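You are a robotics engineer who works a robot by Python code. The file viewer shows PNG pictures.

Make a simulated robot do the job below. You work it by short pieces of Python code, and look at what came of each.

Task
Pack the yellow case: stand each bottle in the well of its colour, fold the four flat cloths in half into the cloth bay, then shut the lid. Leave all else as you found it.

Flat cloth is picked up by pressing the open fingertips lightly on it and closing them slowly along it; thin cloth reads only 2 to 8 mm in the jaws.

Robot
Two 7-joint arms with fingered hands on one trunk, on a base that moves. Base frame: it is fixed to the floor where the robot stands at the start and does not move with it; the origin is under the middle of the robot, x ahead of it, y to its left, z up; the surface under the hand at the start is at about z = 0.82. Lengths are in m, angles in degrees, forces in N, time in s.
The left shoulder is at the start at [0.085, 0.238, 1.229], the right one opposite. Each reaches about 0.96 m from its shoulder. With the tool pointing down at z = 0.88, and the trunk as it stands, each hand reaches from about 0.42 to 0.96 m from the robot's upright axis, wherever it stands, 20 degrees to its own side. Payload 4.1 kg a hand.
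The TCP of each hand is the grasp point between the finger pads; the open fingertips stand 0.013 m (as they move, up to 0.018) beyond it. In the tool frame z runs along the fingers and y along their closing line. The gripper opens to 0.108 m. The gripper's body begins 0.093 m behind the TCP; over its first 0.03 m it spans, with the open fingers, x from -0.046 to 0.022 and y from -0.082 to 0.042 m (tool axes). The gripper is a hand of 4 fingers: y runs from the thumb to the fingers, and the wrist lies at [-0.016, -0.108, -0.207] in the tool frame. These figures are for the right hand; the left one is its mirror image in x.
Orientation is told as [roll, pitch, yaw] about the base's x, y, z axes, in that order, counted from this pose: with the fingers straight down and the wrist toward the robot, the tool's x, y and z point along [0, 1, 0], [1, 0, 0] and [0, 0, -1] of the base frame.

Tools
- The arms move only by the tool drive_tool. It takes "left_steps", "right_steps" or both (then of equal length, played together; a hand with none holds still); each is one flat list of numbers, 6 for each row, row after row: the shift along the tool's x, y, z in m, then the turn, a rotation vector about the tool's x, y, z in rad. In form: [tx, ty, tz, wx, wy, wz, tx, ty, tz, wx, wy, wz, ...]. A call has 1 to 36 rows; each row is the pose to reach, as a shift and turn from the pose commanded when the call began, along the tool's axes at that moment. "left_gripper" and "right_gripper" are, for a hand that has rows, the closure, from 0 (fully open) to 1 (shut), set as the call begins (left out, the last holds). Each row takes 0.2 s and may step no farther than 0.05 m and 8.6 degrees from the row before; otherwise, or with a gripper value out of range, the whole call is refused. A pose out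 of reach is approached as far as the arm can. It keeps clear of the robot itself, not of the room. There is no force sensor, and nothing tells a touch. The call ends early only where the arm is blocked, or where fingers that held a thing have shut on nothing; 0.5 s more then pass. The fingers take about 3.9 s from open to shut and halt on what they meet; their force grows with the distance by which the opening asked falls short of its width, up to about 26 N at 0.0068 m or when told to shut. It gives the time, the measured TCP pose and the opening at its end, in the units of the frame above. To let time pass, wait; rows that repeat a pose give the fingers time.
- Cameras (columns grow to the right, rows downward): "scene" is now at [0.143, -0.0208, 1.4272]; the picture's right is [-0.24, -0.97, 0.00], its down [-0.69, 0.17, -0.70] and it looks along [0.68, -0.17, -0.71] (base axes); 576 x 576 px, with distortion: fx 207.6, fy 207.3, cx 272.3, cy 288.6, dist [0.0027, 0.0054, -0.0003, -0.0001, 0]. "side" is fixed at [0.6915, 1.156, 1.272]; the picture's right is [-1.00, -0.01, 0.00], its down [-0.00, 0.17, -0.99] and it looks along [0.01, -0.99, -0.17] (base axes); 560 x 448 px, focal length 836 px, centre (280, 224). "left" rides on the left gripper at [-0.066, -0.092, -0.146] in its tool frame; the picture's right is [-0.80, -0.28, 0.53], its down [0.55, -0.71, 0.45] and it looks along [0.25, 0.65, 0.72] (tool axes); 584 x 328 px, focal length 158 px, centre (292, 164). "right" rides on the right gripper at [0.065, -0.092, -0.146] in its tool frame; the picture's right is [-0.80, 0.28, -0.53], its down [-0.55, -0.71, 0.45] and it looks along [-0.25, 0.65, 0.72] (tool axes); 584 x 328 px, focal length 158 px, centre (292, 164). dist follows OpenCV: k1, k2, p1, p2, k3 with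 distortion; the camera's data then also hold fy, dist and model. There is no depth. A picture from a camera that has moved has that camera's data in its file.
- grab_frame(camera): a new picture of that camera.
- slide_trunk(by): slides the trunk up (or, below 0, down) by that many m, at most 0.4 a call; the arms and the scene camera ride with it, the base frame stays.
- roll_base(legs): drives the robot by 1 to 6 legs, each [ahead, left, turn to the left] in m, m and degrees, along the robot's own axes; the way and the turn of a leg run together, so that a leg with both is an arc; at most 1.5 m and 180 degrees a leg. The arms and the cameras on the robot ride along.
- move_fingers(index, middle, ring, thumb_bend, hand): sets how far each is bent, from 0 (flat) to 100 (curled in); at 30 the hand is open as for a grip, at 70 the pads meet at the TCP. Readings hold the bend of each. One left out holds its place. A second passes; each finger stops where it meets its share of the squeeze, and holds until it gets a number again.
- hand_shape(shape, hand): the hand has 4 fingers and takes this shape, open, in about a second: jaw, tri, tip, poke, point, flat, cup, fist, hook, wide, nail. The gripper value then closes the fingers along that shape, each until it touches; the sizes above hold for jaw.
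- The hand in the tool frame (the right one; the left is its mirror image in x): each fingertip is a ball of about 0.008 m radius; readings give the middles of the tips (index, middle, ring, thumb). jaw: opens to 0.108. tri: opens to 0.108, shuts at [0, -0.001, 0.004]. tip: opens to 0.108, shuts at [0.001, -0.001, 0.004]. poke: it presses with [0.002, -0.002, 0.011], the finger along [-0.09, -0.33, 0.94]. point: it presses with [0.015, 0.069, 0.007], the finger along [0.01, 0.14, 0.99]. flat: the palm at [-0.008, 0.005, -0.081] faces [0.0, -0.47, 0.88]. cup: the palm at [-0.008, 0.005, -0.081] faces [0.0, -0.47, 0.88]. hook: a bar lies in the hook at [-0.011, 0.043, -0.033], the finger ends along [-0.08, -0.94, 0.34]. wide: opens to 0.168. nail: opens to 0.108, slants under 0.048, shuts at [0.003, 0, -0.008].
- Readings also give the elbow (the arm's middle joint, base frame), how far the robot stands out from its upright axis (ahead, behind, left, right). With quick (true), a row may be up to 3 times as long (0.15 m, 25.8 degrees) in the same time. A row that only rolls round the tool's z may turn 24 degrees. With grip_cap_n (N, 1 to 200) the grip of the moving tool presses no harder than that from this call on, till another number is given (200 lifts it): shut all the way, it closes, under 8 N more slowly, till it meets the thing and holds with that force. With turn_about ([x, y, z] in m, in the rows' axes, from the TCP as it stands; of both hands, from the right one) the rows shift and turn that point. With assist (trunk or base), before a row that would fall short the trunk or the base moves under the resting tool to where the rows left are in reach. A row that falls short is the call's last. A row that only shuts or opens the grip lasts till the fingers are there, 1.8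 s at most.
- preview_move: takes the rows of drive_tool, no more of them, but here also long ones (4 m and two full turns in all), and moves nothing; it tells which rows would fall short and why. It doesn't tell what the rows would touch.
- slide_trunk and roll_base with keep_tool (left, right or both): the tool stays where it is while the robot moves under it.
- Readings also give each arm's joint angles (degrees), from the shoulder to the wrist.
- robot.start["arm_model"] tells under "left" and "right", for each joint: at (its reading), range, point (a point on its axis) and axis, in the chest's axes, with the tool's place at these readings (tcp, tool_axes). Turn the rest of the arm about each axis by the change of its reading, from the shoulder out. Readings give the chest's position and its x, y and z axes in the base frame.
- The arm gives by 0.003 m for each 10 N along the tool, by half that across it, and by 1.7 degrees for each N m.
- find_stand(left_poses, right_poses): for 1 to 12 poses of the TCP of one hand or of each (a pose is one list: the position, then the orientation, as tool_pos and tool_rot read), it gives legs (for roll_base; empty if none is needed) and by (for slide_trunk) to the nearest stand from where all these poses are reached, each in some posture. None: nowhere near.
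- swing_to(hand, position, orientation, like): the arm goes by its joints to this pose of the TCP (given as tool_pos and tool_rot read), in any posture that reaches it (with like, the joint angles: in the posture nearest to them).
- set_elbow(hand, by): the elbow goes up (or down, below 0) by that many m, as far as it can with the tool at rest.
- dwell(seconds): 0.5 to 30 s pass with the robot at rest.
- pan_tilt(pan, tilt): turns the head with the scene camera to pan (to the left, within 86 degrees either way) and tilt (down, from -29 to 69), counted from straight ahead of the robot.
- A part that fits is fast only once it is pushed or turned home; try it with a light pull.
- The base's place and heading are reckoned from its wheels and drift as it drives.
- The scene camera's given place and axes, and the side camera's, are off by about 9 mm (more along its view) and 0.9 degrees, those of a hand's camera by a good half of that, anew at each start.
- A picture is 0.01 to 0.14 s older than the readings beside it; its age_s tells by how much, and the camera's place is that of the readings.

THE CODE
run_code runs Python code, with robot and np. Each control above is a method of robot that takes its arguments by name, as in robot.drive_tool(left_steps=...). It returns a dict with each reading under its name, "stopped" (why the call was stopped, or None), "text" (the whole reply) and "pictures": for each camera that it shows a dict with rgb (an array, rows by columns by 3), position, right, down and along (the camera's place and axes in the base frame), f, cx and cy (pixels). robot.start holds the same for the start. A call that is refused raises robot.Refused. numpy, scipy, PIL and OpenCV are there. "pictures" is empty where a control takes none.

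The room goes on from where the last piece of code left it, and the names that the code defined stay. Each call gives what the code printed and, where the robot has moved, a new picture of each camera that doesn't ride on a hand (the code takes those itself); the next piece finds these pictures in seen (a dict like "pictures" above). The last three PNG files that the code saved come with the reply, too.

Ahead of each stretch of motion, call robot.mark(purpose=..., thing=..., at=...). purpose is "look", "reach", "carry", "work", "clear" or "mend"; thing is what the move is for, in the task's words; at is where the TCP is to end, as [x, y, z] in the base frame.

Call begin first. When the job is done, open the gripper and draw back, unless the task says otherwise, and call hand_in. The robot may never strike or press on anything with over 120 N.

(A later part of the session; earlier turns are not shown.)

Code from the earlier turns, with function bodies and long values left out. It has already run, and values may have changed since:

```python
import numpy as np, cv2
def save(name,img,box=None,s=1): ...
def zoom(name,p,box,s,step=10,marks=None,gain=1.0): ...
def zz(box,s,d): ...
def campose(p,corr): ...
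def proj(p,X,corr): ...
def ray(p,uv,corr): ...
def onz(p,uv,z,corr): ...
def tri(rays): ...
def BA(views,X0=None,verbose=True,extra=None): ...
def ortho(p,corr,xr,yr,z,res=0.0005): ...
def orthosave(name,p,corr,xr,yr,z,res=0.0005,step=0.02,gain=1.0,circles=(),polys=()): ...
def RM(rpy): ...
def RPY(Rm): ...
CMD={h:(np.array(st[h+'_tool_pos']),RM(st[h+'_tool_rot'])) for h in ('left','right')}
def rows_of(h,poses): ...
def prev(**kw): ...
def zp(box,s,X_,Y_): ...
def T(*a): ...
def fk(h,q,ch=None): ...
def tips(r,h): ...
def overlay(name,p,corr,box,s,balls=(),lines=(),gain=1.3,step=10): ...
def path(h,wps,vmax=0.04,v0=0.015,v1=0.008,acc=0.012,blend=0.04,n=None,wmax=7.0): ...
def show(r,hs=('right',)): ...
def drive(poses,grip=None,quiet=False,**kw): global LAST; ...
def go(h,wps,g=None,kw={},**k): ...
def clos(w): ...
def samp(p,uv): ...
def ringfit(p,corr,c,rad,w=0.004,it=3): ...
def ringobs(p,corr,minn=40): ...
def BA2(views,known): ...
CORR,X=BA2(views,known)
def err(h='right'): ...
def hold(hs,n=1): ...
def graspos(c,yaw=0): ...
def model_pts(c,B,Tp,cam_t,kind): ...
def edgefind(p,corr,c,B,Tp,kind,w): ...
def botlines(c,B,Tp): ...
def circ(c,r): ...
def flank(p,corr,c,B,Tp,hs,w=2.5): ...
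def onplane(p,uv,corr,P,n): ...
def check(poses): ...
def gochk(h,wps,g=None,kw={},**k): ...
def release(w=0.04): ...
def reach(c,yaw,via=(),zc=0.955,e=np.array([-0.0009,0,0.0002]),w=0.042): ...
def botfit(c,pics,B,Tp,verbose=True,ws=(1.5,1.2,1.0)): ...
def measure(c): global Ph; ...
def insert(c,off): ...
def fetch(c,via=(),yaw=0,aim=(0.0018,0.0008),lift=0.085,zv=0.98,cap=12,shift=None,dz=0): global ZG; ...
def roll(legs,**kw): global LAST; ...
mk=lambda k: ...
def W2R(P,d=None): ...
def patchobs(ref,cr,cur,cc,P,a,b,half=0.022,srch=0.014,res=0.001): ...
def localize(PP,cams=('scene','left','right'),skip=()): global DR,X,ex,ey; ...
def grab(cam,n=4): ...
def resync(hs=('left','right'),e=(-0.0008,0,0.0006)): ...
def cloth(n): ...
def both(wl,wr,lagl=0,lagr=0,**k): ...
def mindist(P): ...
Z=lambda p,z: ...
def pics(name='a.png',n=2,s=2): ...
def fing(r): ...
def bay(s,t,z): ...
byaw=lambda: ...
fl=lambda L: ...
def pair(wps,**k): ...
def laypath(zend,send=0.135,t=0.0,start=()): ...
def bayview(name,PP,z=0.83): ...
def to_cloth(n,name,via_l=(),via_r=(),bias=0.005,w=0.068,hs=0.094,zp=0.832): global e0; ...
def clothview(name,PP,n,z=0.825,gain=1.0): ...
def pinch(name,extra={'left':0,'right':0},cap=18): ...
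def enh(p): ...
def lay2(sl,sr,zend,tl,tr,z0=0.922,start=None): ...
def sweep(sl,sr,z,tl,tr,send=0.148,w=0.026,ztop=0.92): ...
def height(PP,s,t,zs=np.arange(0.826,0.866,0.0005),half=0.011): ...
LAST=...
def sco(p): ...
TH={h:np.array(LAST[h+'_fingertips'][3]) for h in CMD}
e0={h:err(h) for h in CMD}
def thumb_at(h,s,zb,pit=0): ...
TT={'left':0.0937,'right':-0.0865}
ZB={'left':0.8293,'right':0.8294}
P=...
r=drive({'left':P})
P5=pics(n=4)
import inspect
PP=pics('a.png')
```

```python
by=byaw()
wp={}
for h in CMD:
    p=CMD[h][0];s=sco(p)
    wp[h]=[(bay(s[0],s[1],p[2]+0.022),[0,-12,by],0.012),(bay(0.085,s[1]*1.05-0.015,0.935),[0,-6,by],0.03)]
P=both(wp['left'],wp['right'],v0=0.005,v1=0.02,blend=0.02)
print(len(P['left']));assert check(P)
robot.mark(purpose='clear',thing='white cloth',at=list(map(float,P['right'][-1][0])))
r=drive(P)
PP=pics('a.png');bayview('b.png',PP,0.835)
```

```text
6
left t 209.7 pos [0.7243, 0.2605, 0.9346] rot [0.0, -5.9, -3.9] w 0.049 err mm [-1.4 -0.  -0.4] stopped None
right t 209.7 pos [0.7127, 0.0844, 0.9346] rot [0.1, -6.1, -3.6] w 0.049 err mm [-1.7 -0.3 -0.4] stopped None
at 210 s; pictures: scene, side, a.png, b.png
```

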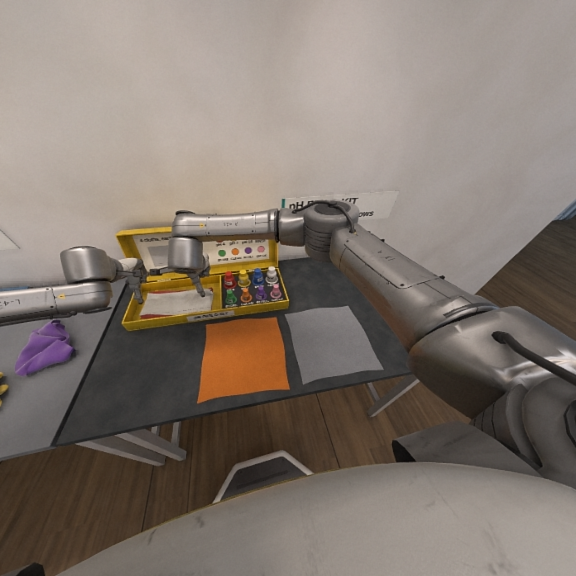

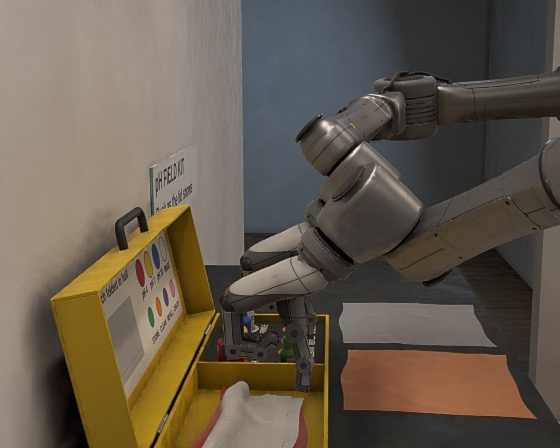

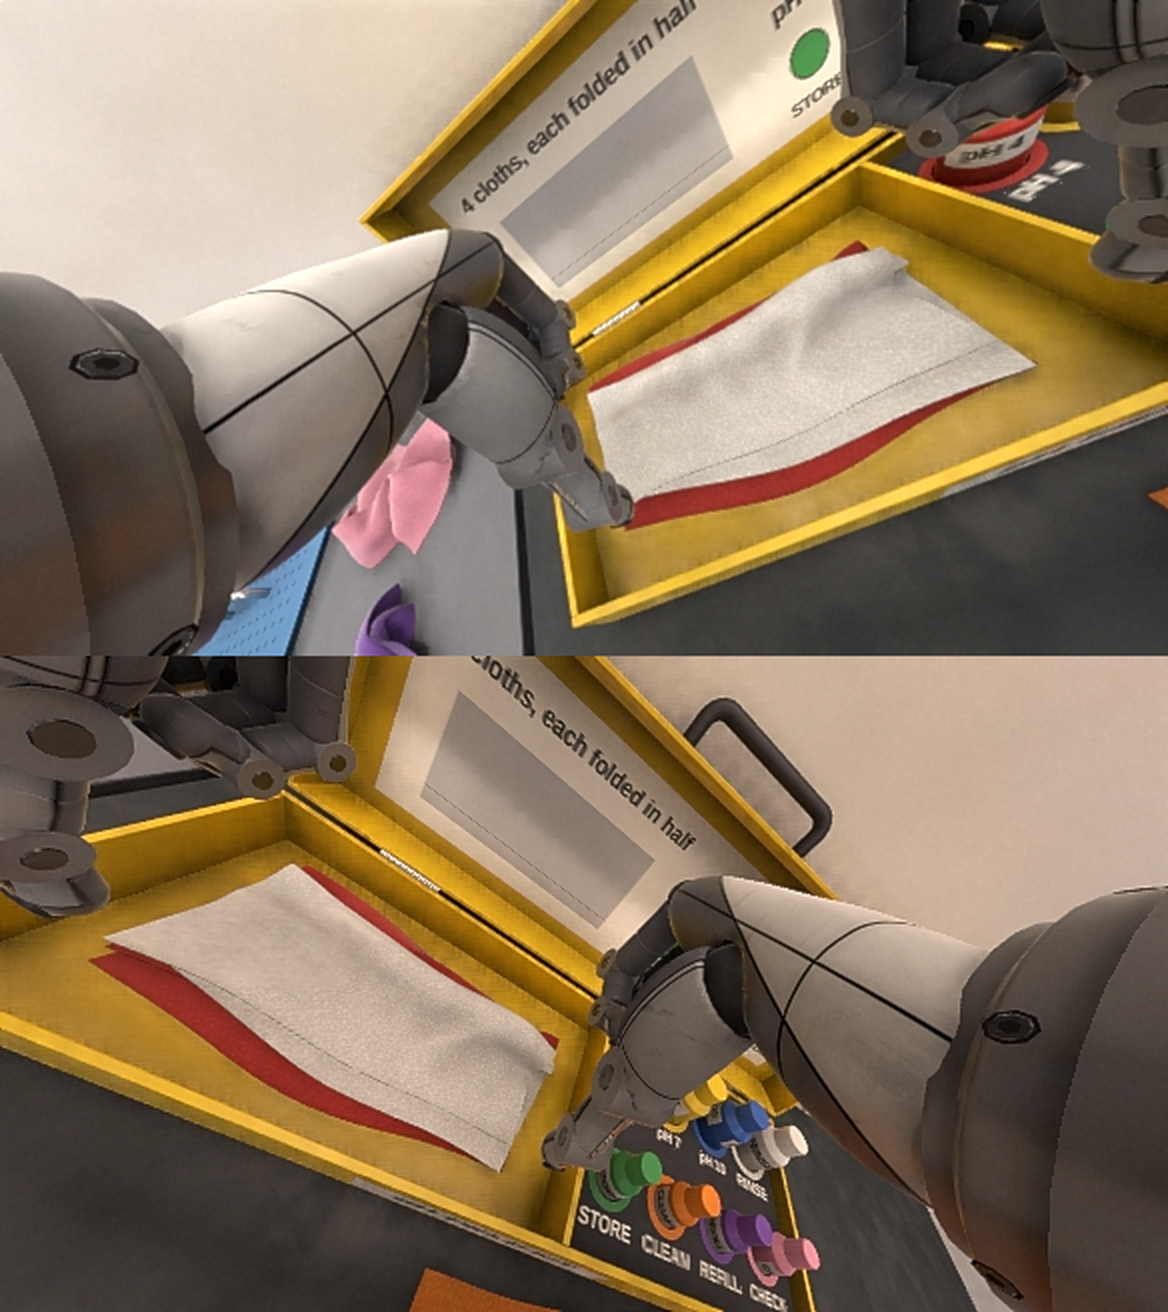

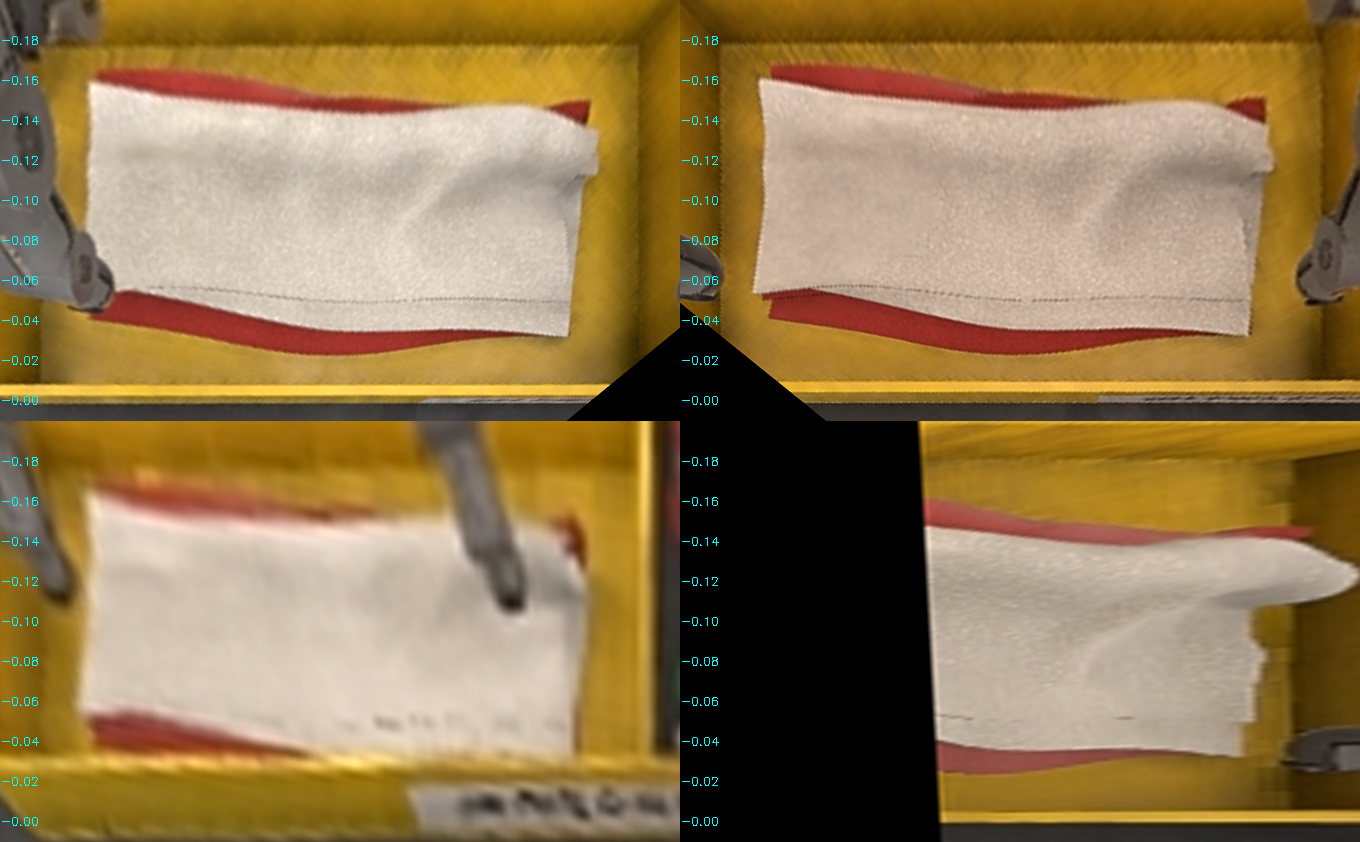

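```python
c,u,v,yaw=cloth('o')
o=[0,-0.6,yaw]
sl_=sco(CMD['left'][0]);sr_=sco(CMD['right'][0])
vl=[(bay(-0.045,sl_[1]-0.035,0.94),[0,-2,yaw])];vr=[(bay(-0.045,sr_[1]-0.035,0.94),[0,-2,yaw])]
r=to_cloth('o','orange',vl,vr,bias=0.002,w=0.064,hs=0.094,zp=0.832)
PP=pics('a.png');clothview('b.png',PP,'o')
for h in CMD: print(h,tips(r,h))
```

```text
left t 213.4 pos [0.482, 0.076, 0.8327] rot [-0.1, -0.8, -6.1] w 0.0632 err mm [-1.6 -1.   0.3] stopped None
right t 213.4 pos [0.4617, -0.113, 0.8339] rot [0.0, -0.9, -5.9] w 0.0634 err mm [-2.  -1.3  1.5] stopped None
left 0.0632 [46.0, 47.0, 47.0, 47.0] [[-0.0091, 0.0404, 0.0036], [0.0084, 0.0395, 0.0042], [0.0281, 0.0404, -0.0004], [0.004, -0.04, 0.003]]
right 0.0634 [47.0, 46.0, 47.0, 47.0] [[0.0092, 0.0388, 0.0044], [-0.0104, 0.0398, 0.0042], [-0.0274, 0.0398, 0.0002], [-0.004, -0.0399, 0.0031]]
give [array([-0.2502, -0.9489,  0.7   ]), array([-0.2836, -1.0328,  1.9   ])] [60.7, 46.6, -101.4, 134.9, 11.5, -85.7, 110.2] [70.7, 44.0, -90.5, 129.1, -148.9, 89.8, -68.7]
left [[0.5212 0.0626 0.8297]
 [0.5222 0.0801 0.829 ]
 [0.5251 0.0996 0.8336]
 [0.4427 0.0842 0.8291]]
right [[ 0.5013 -0.1078  0.8301]
 [ 0.5003 -0.1274  0.8303]
 [ 0.4985 -0.1443  0.8343]
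 [ 0.4217 -0.1129  0.8302]]
at 213 s; pictures: scene, side, a.png, b.png
```

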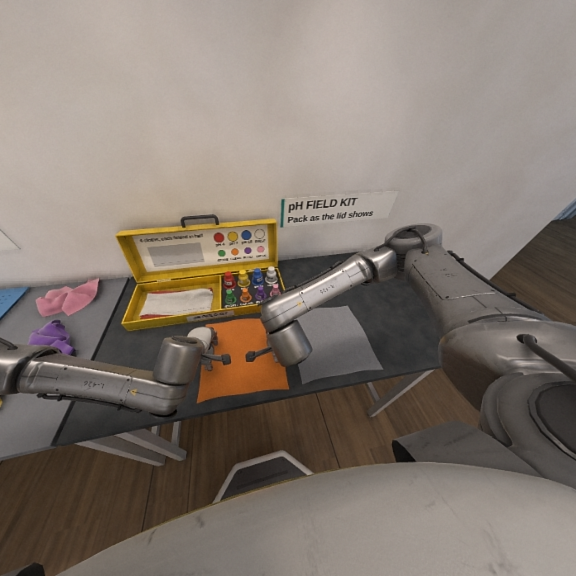

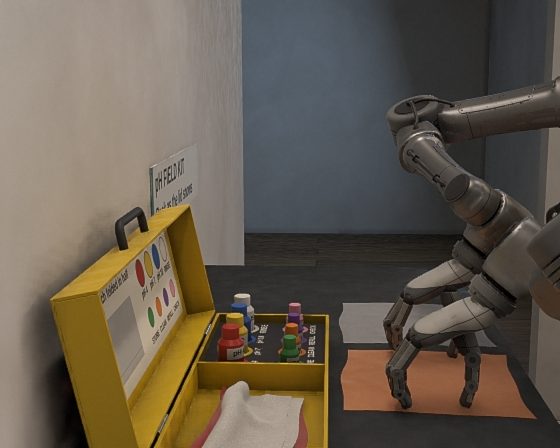

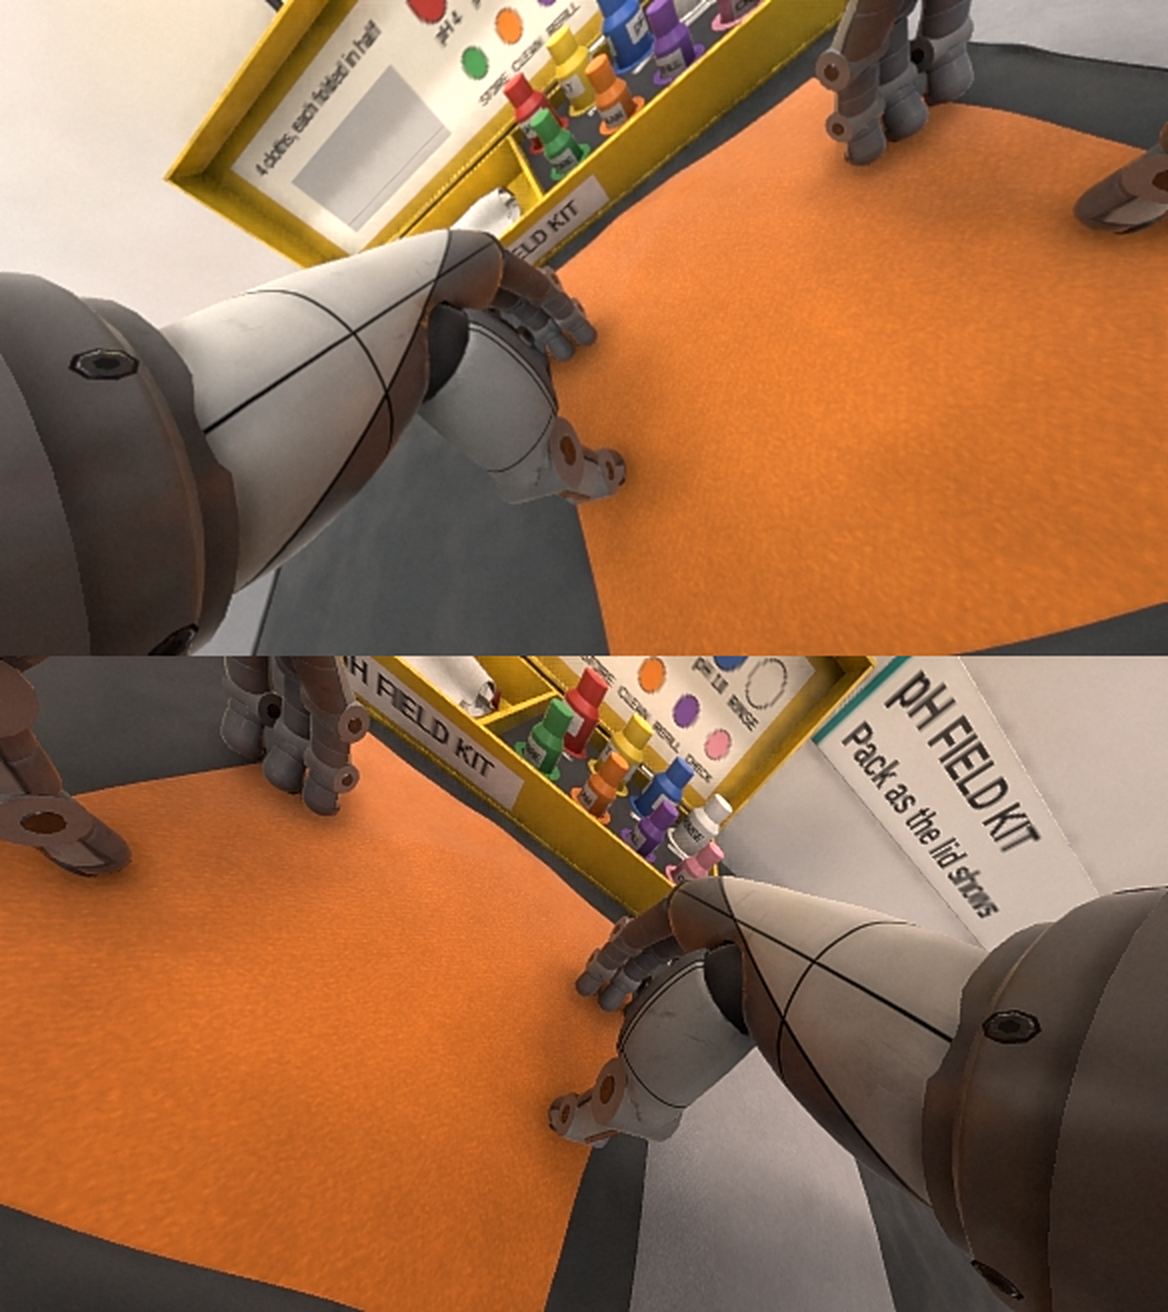

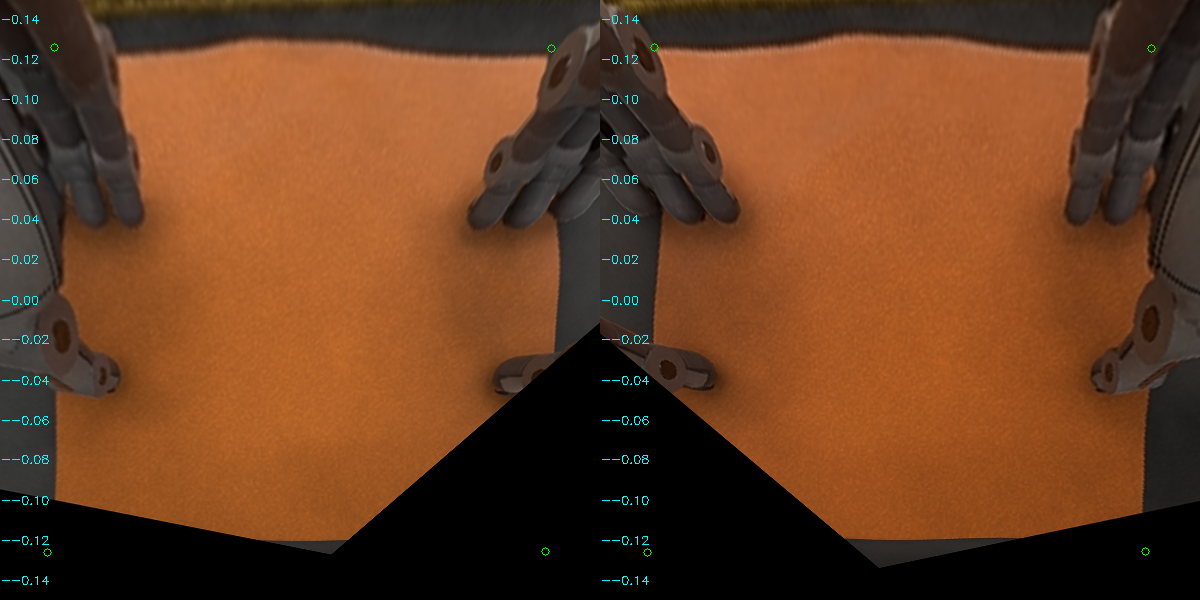

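```python
def pinpinch(name,u,w,extra,cap=18,over=0.001):
    n=int(round(w/0.0277/0.2));d=w/2+over
    P={h:[(CMD[h][0]+u*d*min(1,(i+1)/n)-np.array([0,0,extra[h]]),CMD[h][1]) for i in range(n+1)] for h in CMD}
    assert check(P)
    robot.mark(purpose='work',thing=name+' cloth',at=list(map(float,P['right'][-1][0])))
    r=drive(P,{'left':1,'right':1},grip_cap_n=cap);fing(r)
    print('give',[(err(h)-e0[h])*1000 for h in CMD])
    return r
r=pinpinch('orange',u,0.064,{'left':0.0012,'right':0.0})
PP=pics('a.png');clothview('b.png',PP,'o')
save('c.png',PP['side']['rgb'][280:448,320:560],None,5)
```

```text
left t 216.4 pos [0.5149, 0.0724, 0.8328] rot [0.0, -0.7, -6.0] w 0.0 err mm [-1.5 -1.   1.6] stopped None
right t 216.4 pos [0.4961, -0.1171, 0.834] rot [-0.1, -0.9, -6.0] w 0.0187 err mm [-0.4 -1.9  1.6] stopped None
left 0.0 [71.0, 71.0, 72.0, 66.0] [[-0.0087, 0.0014, 0.0042], [0.0108, 0.0019, 0.0026], [0.0276, 0.0001, 0.0004], [0.0009, -0.0134, 0.0034]]
right 0.0187 [71.0, 70.0, 72.0, 55.0] [[0.009, 0.0005, 0.0028], [-0.0101, 0.0062, 0.0043], [-0.0278, 0.0, 0.0], [-0.0035, -0.0386, 0.0025]]
give [array([-0.1619, -1.0289,  2.    ]), array([ 1.3047, -1.6129,  2.    ])]
at 216 s; pictures: scene, side, a.png, b.png, c.png
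```

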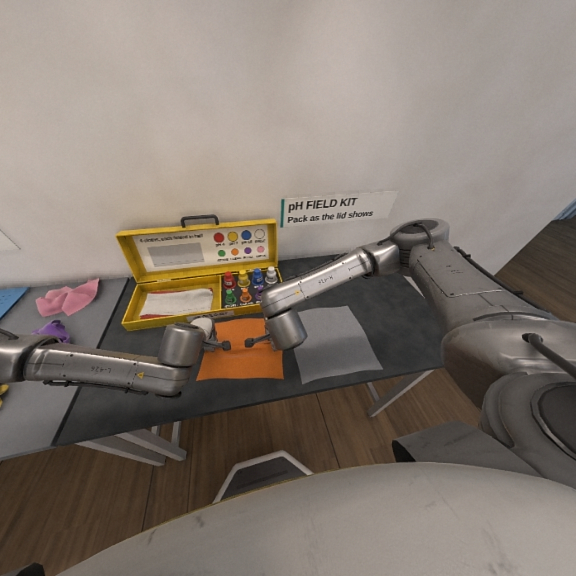

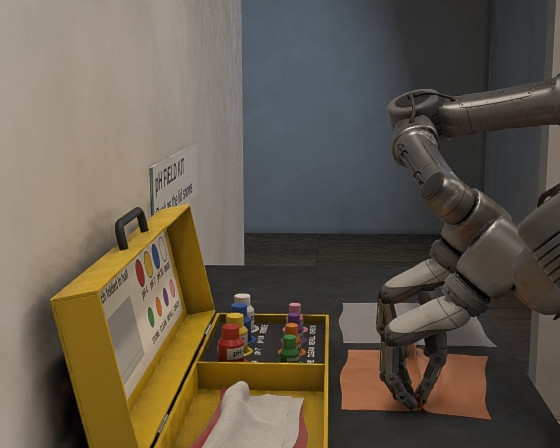

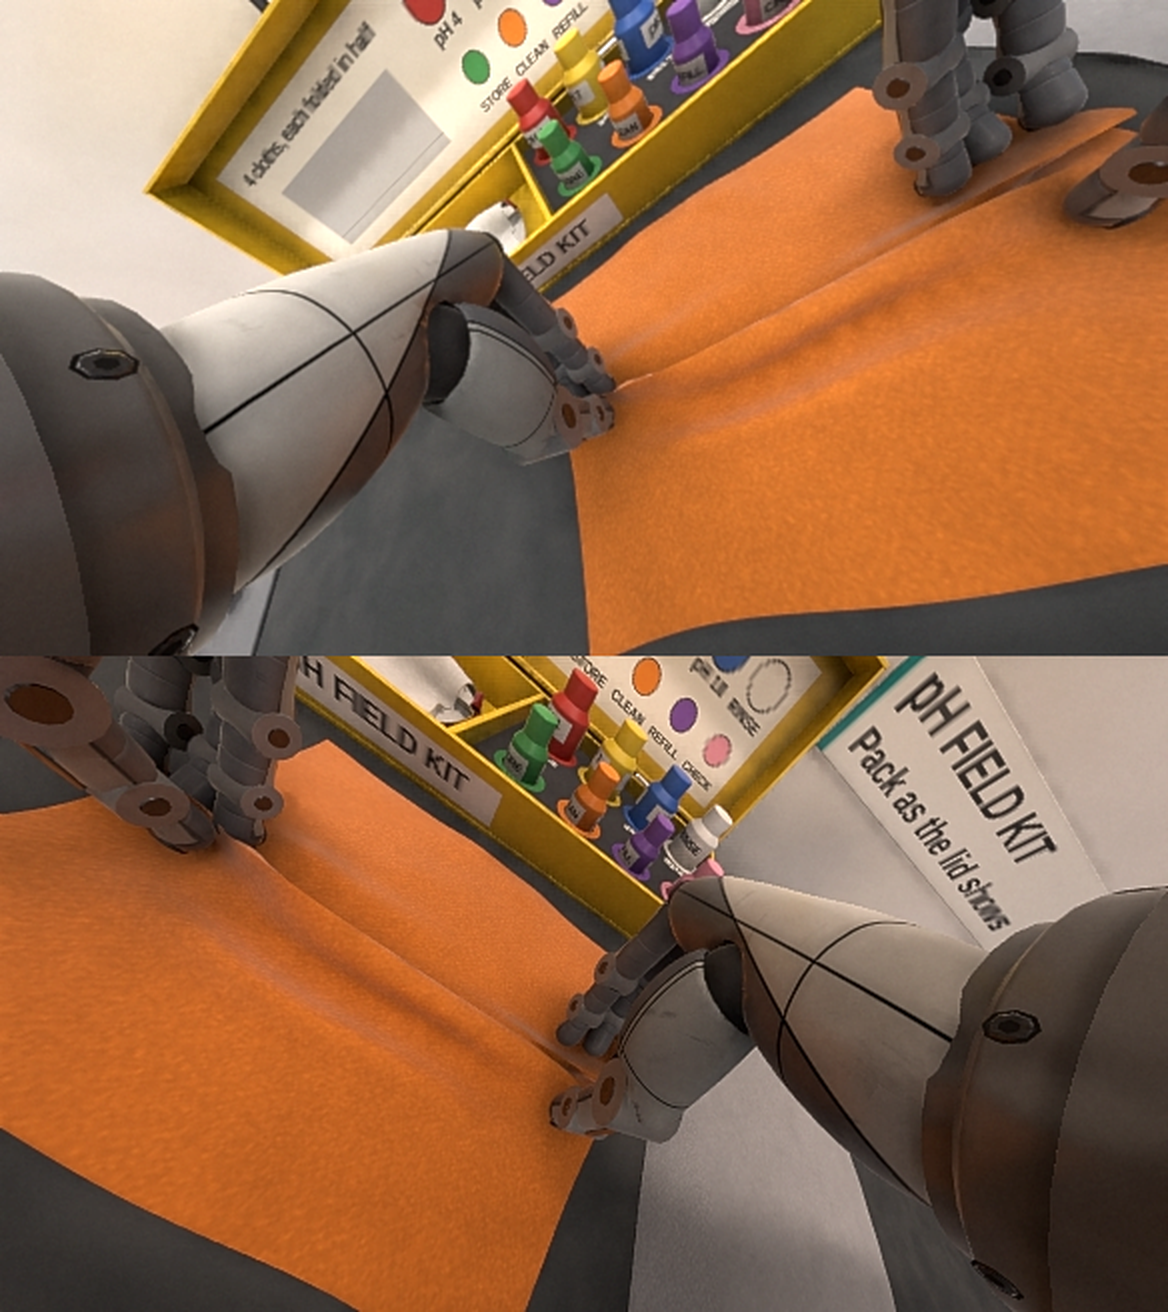

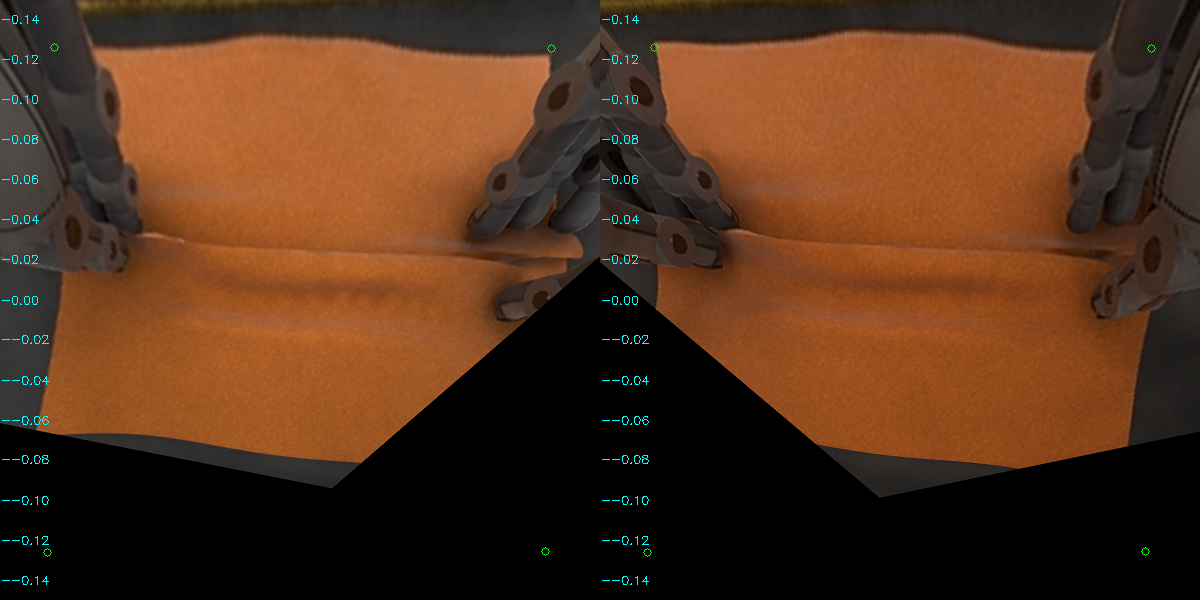

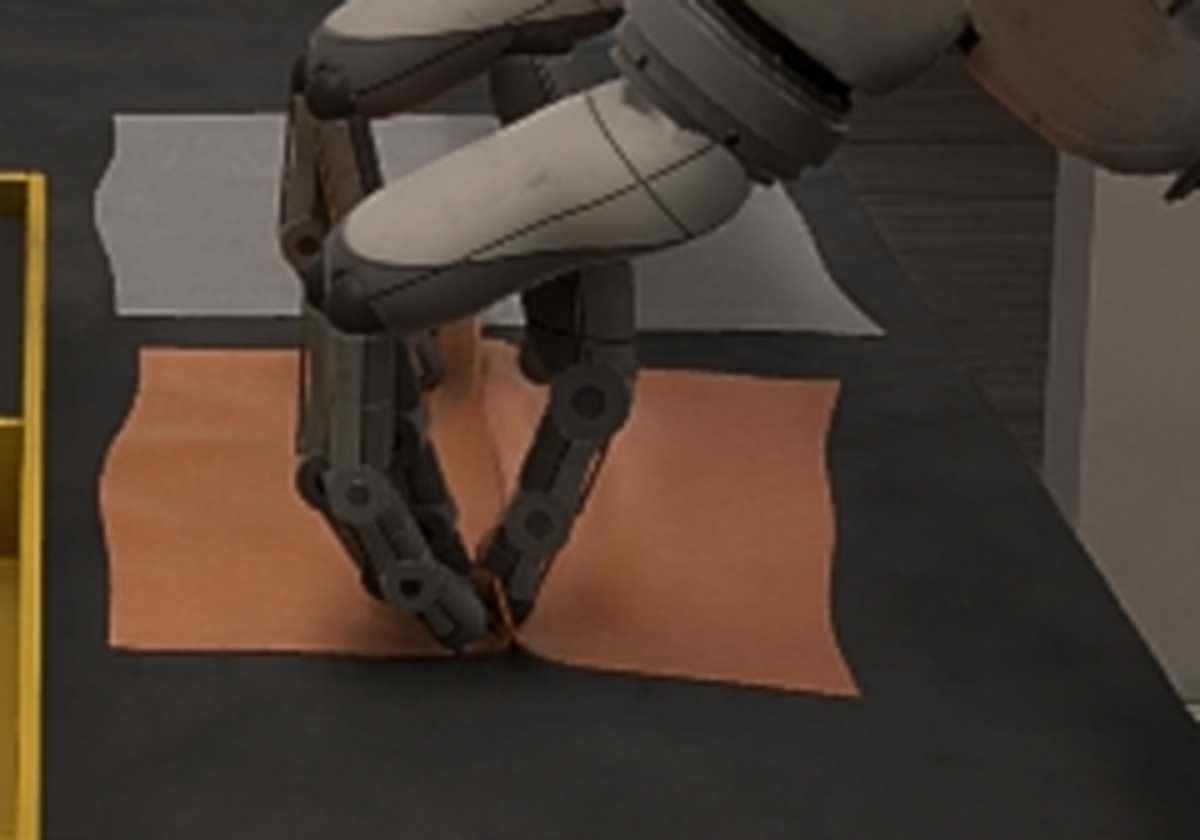

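```python
PP={k:grab(k,6) for k in ['scene','side','left','right']}
save('a.png',np.clip(PP['left']['rgb'][20:150,420:584]*1.3,0,255),None,7)
save('b.png',np.clip(PP['right']['rgb'][150:270,220:340]*1.5,0,255),None,8)
save('c.png',np.clip(PP['right']['rgb'][50:150,60:200]*1.5,0,255),None,8)
for h in CMD: print(h,(tips(r,h)-c)@np.array([u,v,[0,0,1]]).T)
```

```text
left [[0.0364 0.0843 0.0043]
 [0.0369 0.1038 0.0059]
 [0.035  0.1206 0.008 ]
 [0.0216 0.0938 0.0049]]
right [[ 0.037  -0.0885  0.0068]
 [ 0.0428 -0.1076  0.0054]
 [ 0.0365 -0.1253  0.0097]
 [-0.0021 -0.1011  0.0065]]
at 218 s; pictures: a.png, b.png, c.png
```

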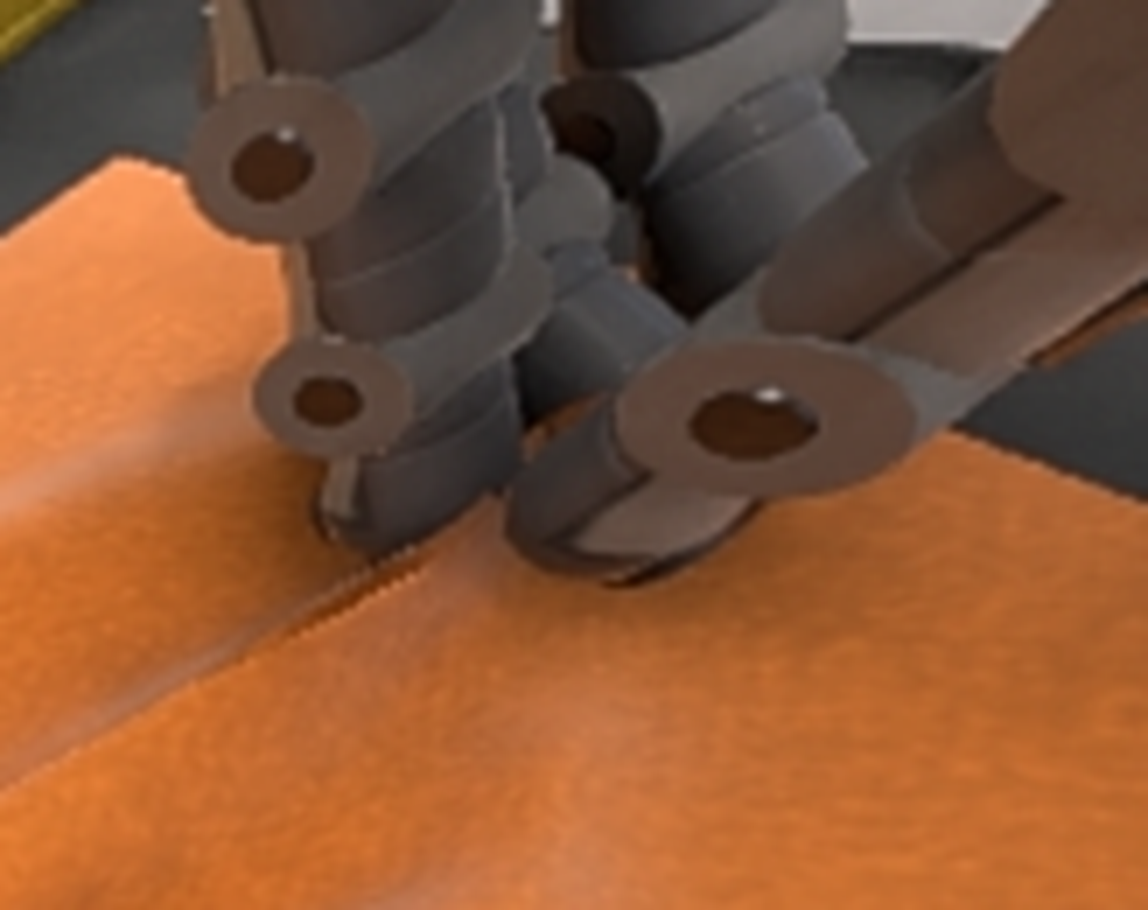

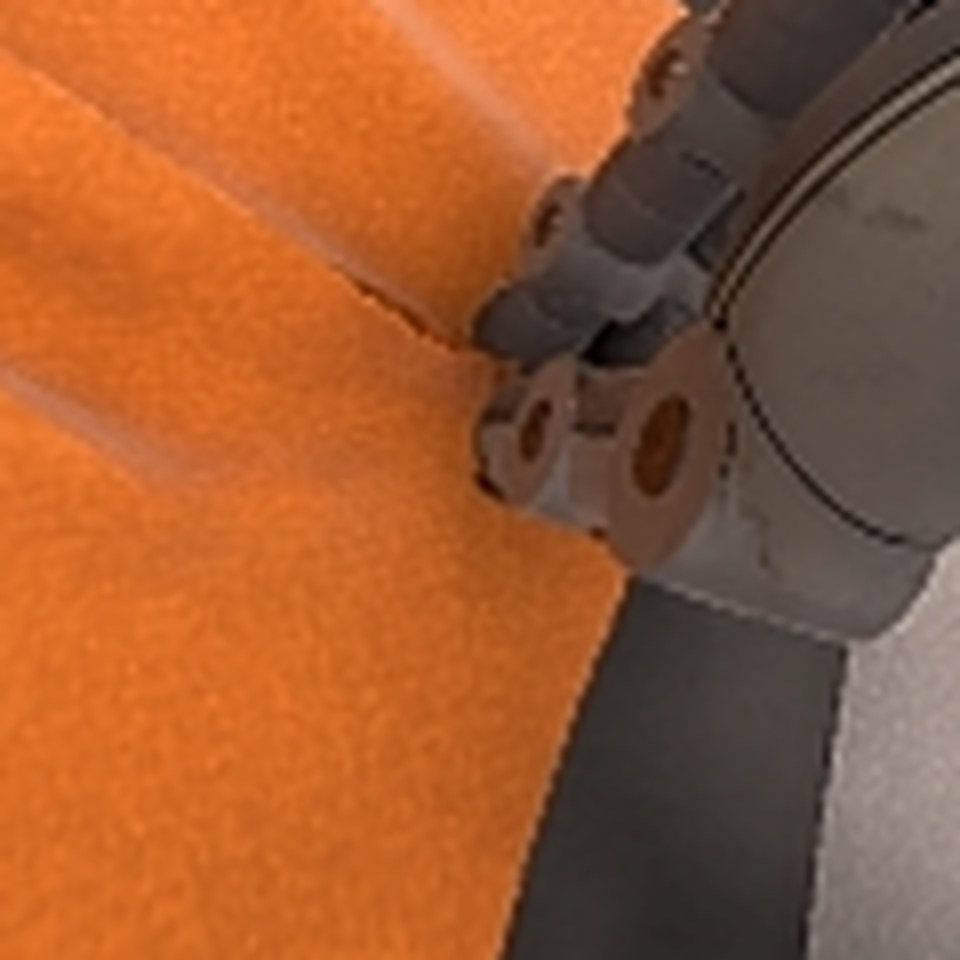

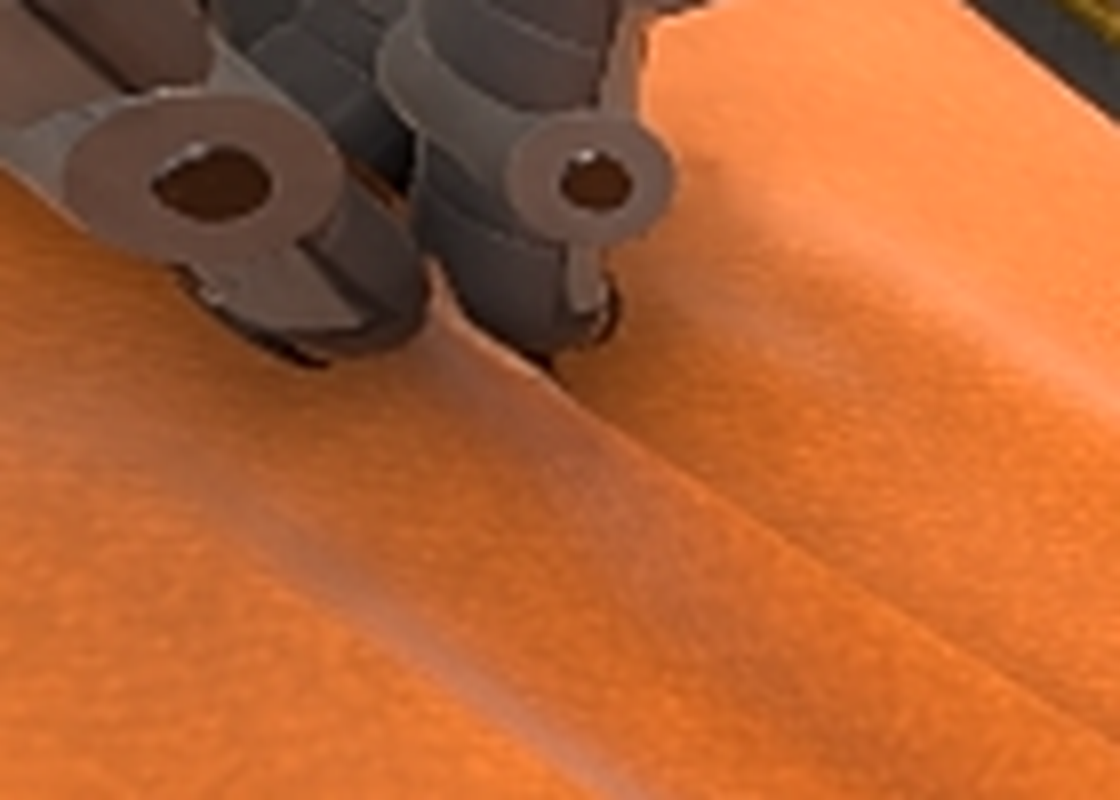

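```python
rr=robot.grab_frame(camera='side');print([k for k in rr if k!='pictures'][:40])
try: fing(rr)
except Exception as e: print(e)
clothview('a.png',PP,'o')
save('b.png',PP['side']['rgb'][330:430,370:470],None,10)
save('c.png',PP['scene']['rgb'][300:400,185:305],None,9)
```

```text
['stopped', 'text', 'taken']
'left_gripper_width'
at 218 s; pictures: a.png, b.png, c.png
```

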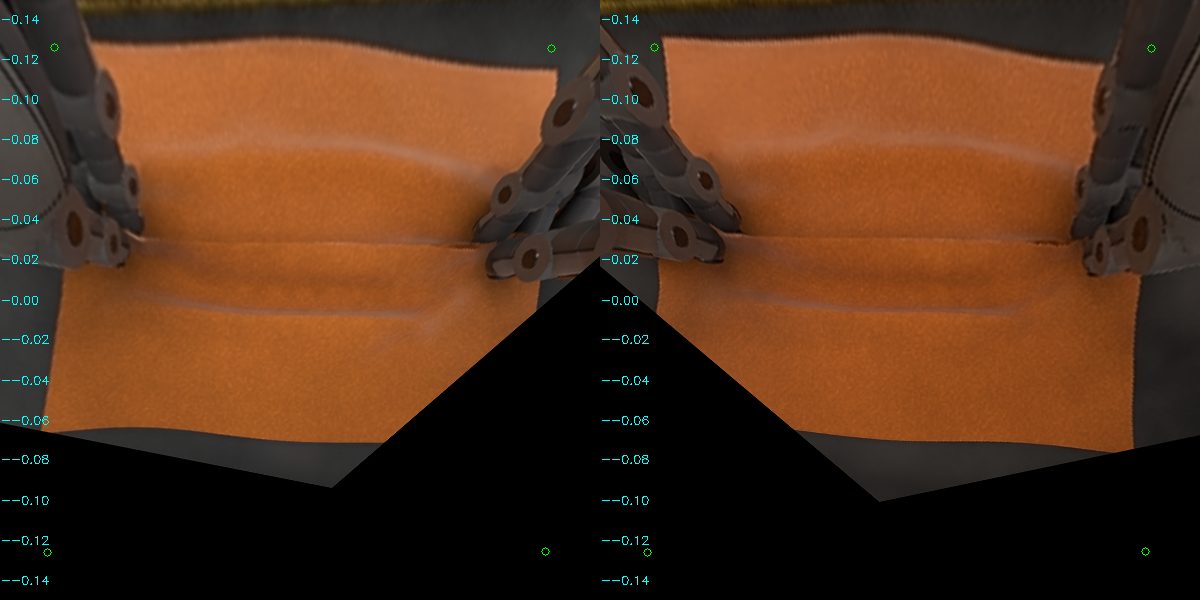

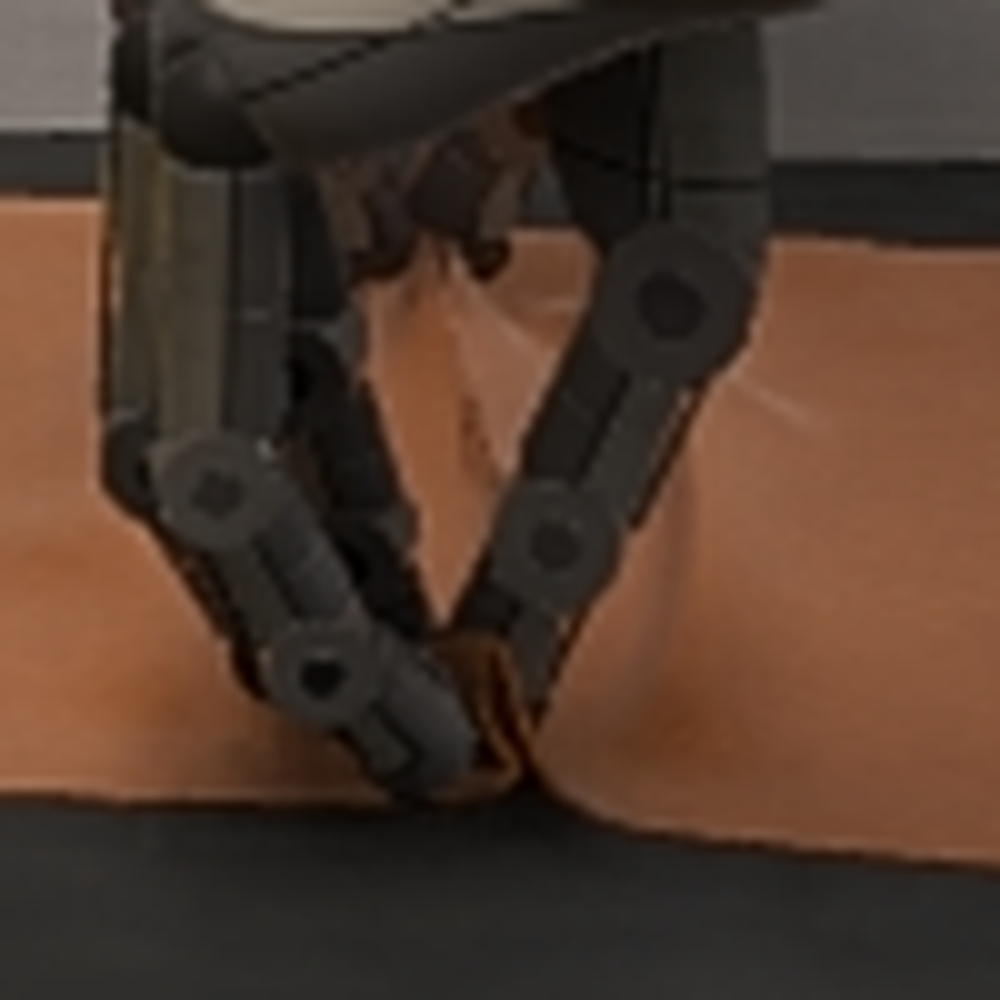

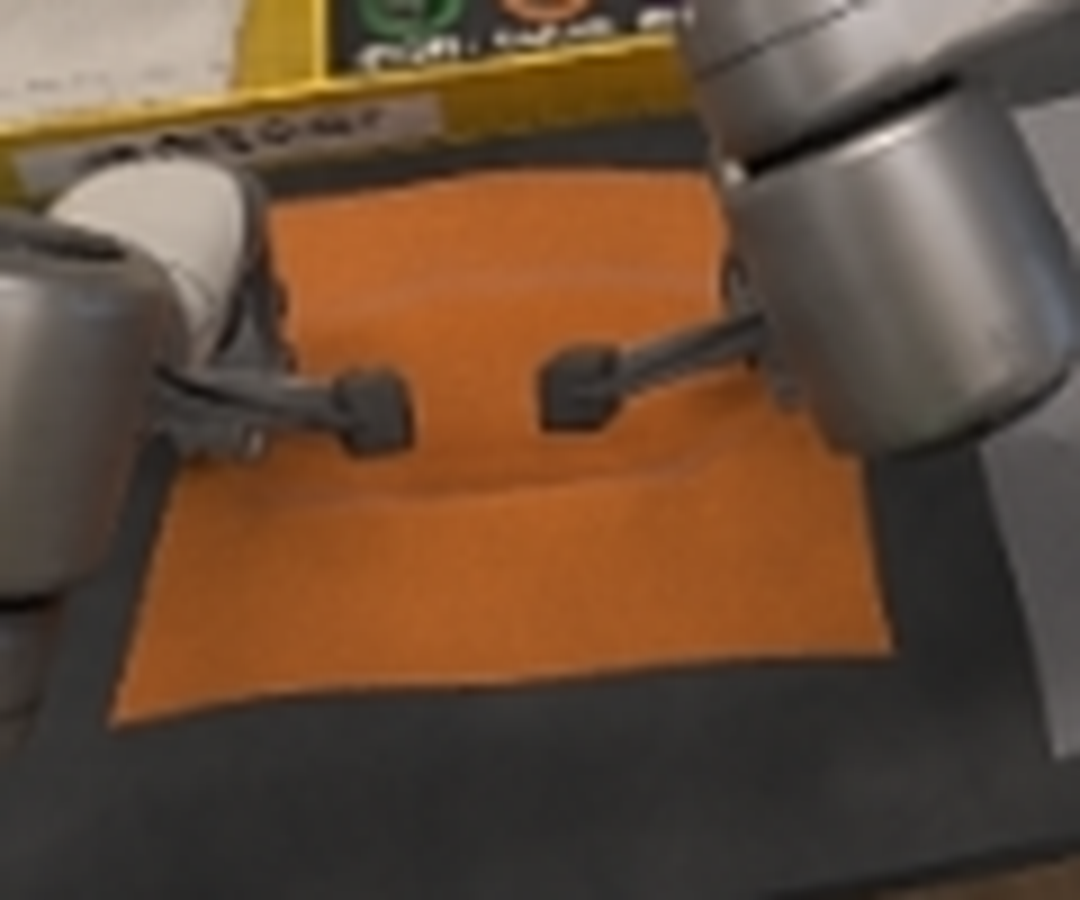

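```python
def hmap(PP,o,u,v,us,vs,zs,sig=5):
    best=np.full((len(us),len(vs)),-2.0);bz=np.zeros_like(best);vol=[]
    for z in zs:
        G=(Z(o,z)+us[:,None,None]*u+vs[None,:,None]*v).reshape(-1,3);A=[]
        for k in('left','right'):
            uv=proj(PP[k],G,CORR[k]).reshape(len(us),len(vs),2).astype(np.float32)
            a=cv2.remap(PP[k]['rgb'].astype(np.float32).mean(2),uv[...,0],uv[...,1],cv2.INTER_CUBIC)
            a=cv2.GaussianBlur(a,(0,0),0.8)-cv2.GaussianBlur(a,(0,0),3);A.append(a)
        g=lambda x:cv2.GaussianBlur(x,(0,0),sigmaX=sig*2,sigmaY=sig*0.7)
        vol.append(g(A[0]*A[1])/np.sqrt(g(A[0]**2)*g(A[1]**2)+1e-9))
    return np.array(vol)
PP={k:grab(k,16) for k in ['left','right']}
us=np.arange(0.14,-0.08,-0.001);vs=np.arange(0.08,-0.08,-0.001);zs=np.arange(0.818,0.872,0.0005)
vol=hmap(PP,c,u,v,us,vs,zs)
ims=[]
for j in (35,60,80,100,125):
    a=np.clip(vol[::-1,:,j],0,1)*255
    a=cv2.resize(a.astype(np.uint8),None,fx=4,fy=2,interpolation=cv2.INTER_NEAREST);a=np.dstack([a]*3).copy()
    for q in np.arange(-0.06,0.14,0.02): cv2.putText(a,'%.2f'%q,(int((0.14-q)*4000)-14,12),0,0.4,(0,255,255))
    for z in np.arange(0.825,0.87,0.01): cv2.putText(a,'%.3f'%z,(0,int((zs[-1]-z)*4000)+4),0,0.4,(0,255,0))
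    ims.append(a)
save('a.png',np.vstack(ims))
```

```text
at 218 s; pictures: a.png
```

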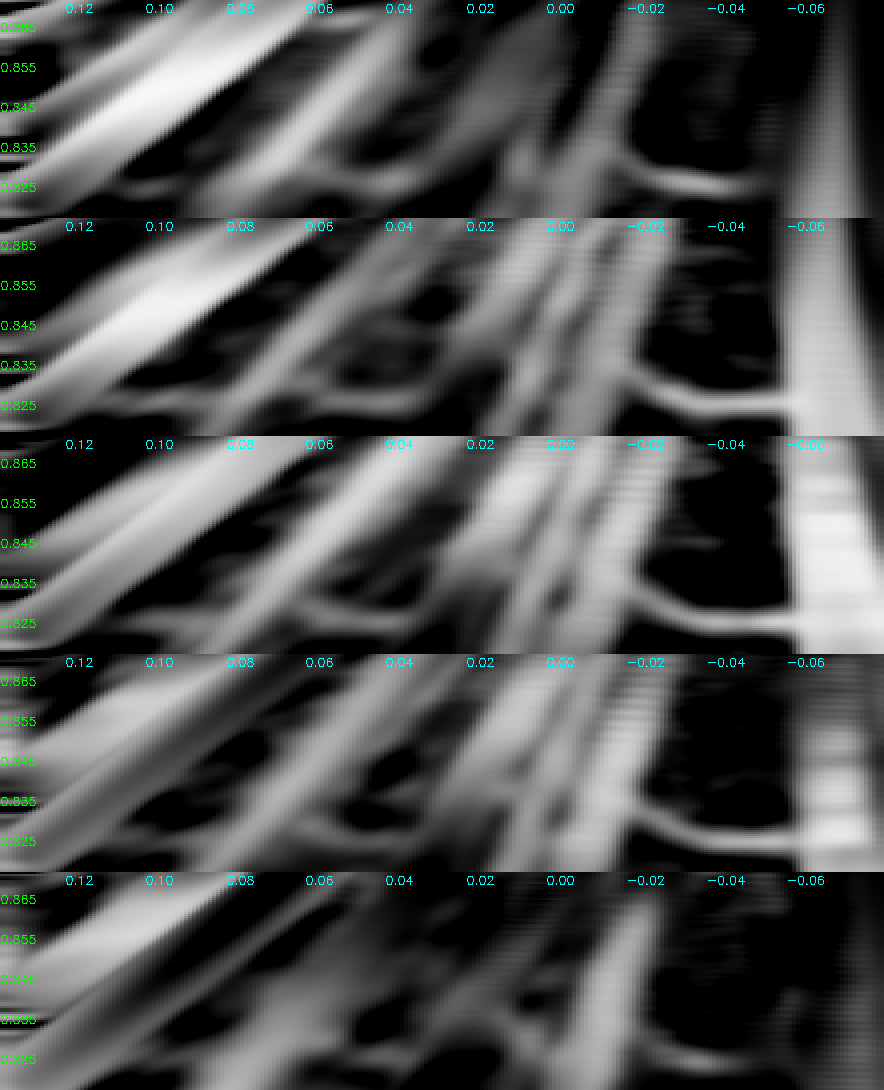

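```python
P={h:path(h,[(Z(CMD[h][0],0.885),CMD[h][1])],vmax=0.014,v0=0.004,v1=0.01,acc=0.004) for h in CMD}
n=max(len(p) for p in P.values());P={h:path(h,[(Z(CMD[h][0],0.885),CMD[h][1])],vmax=0.014,v0=0.004,v1=0.01,acc=0.004,n=n) for h in CMD}
robot.mark(purpose='work',thing='orange cloth',at=list(map(float,P['right'][-1][0])))
r=drive(P);fing(r)
PP=pics('a.png')
save('b.png',PP['side']['rgb'][280:448,320:560],None,5)
```

```text
left t 220.0 pos [0.5155, 0.0737, 0.8836] rot [-0.1, -0.8, -6.0] w 0.0 err mm [-0.9  0.3 -1.4] stopped None
right t 220.0 pos [0.4957, -0.115, 0.8844] rot [-0.1, -0.7, -6.0] w 0.0002 err mm [-0.8  0.2 -0.6] stopped None
left 0.0 [70.0, 72.0, 72.0, 67.0] [[-0.0087, 0.0014, 0.0042], [0.0099, 0.0006, 0.0035], [0.0276, 0.0001, 0.0004], [-0.0014, -0.0107, 0.0023]]
right 0.0002 [72.0, 72.0, 72.0, 62.0] [[0.0077, -0.0021, 0.0026], [-0.0095, -0.0025, 0.0032], [-0.0278, 0.0, 0.0], [0.0002, -0.0152, 0.0023]]
at 220 s; pictures: scene, side, a.png, b.png
```

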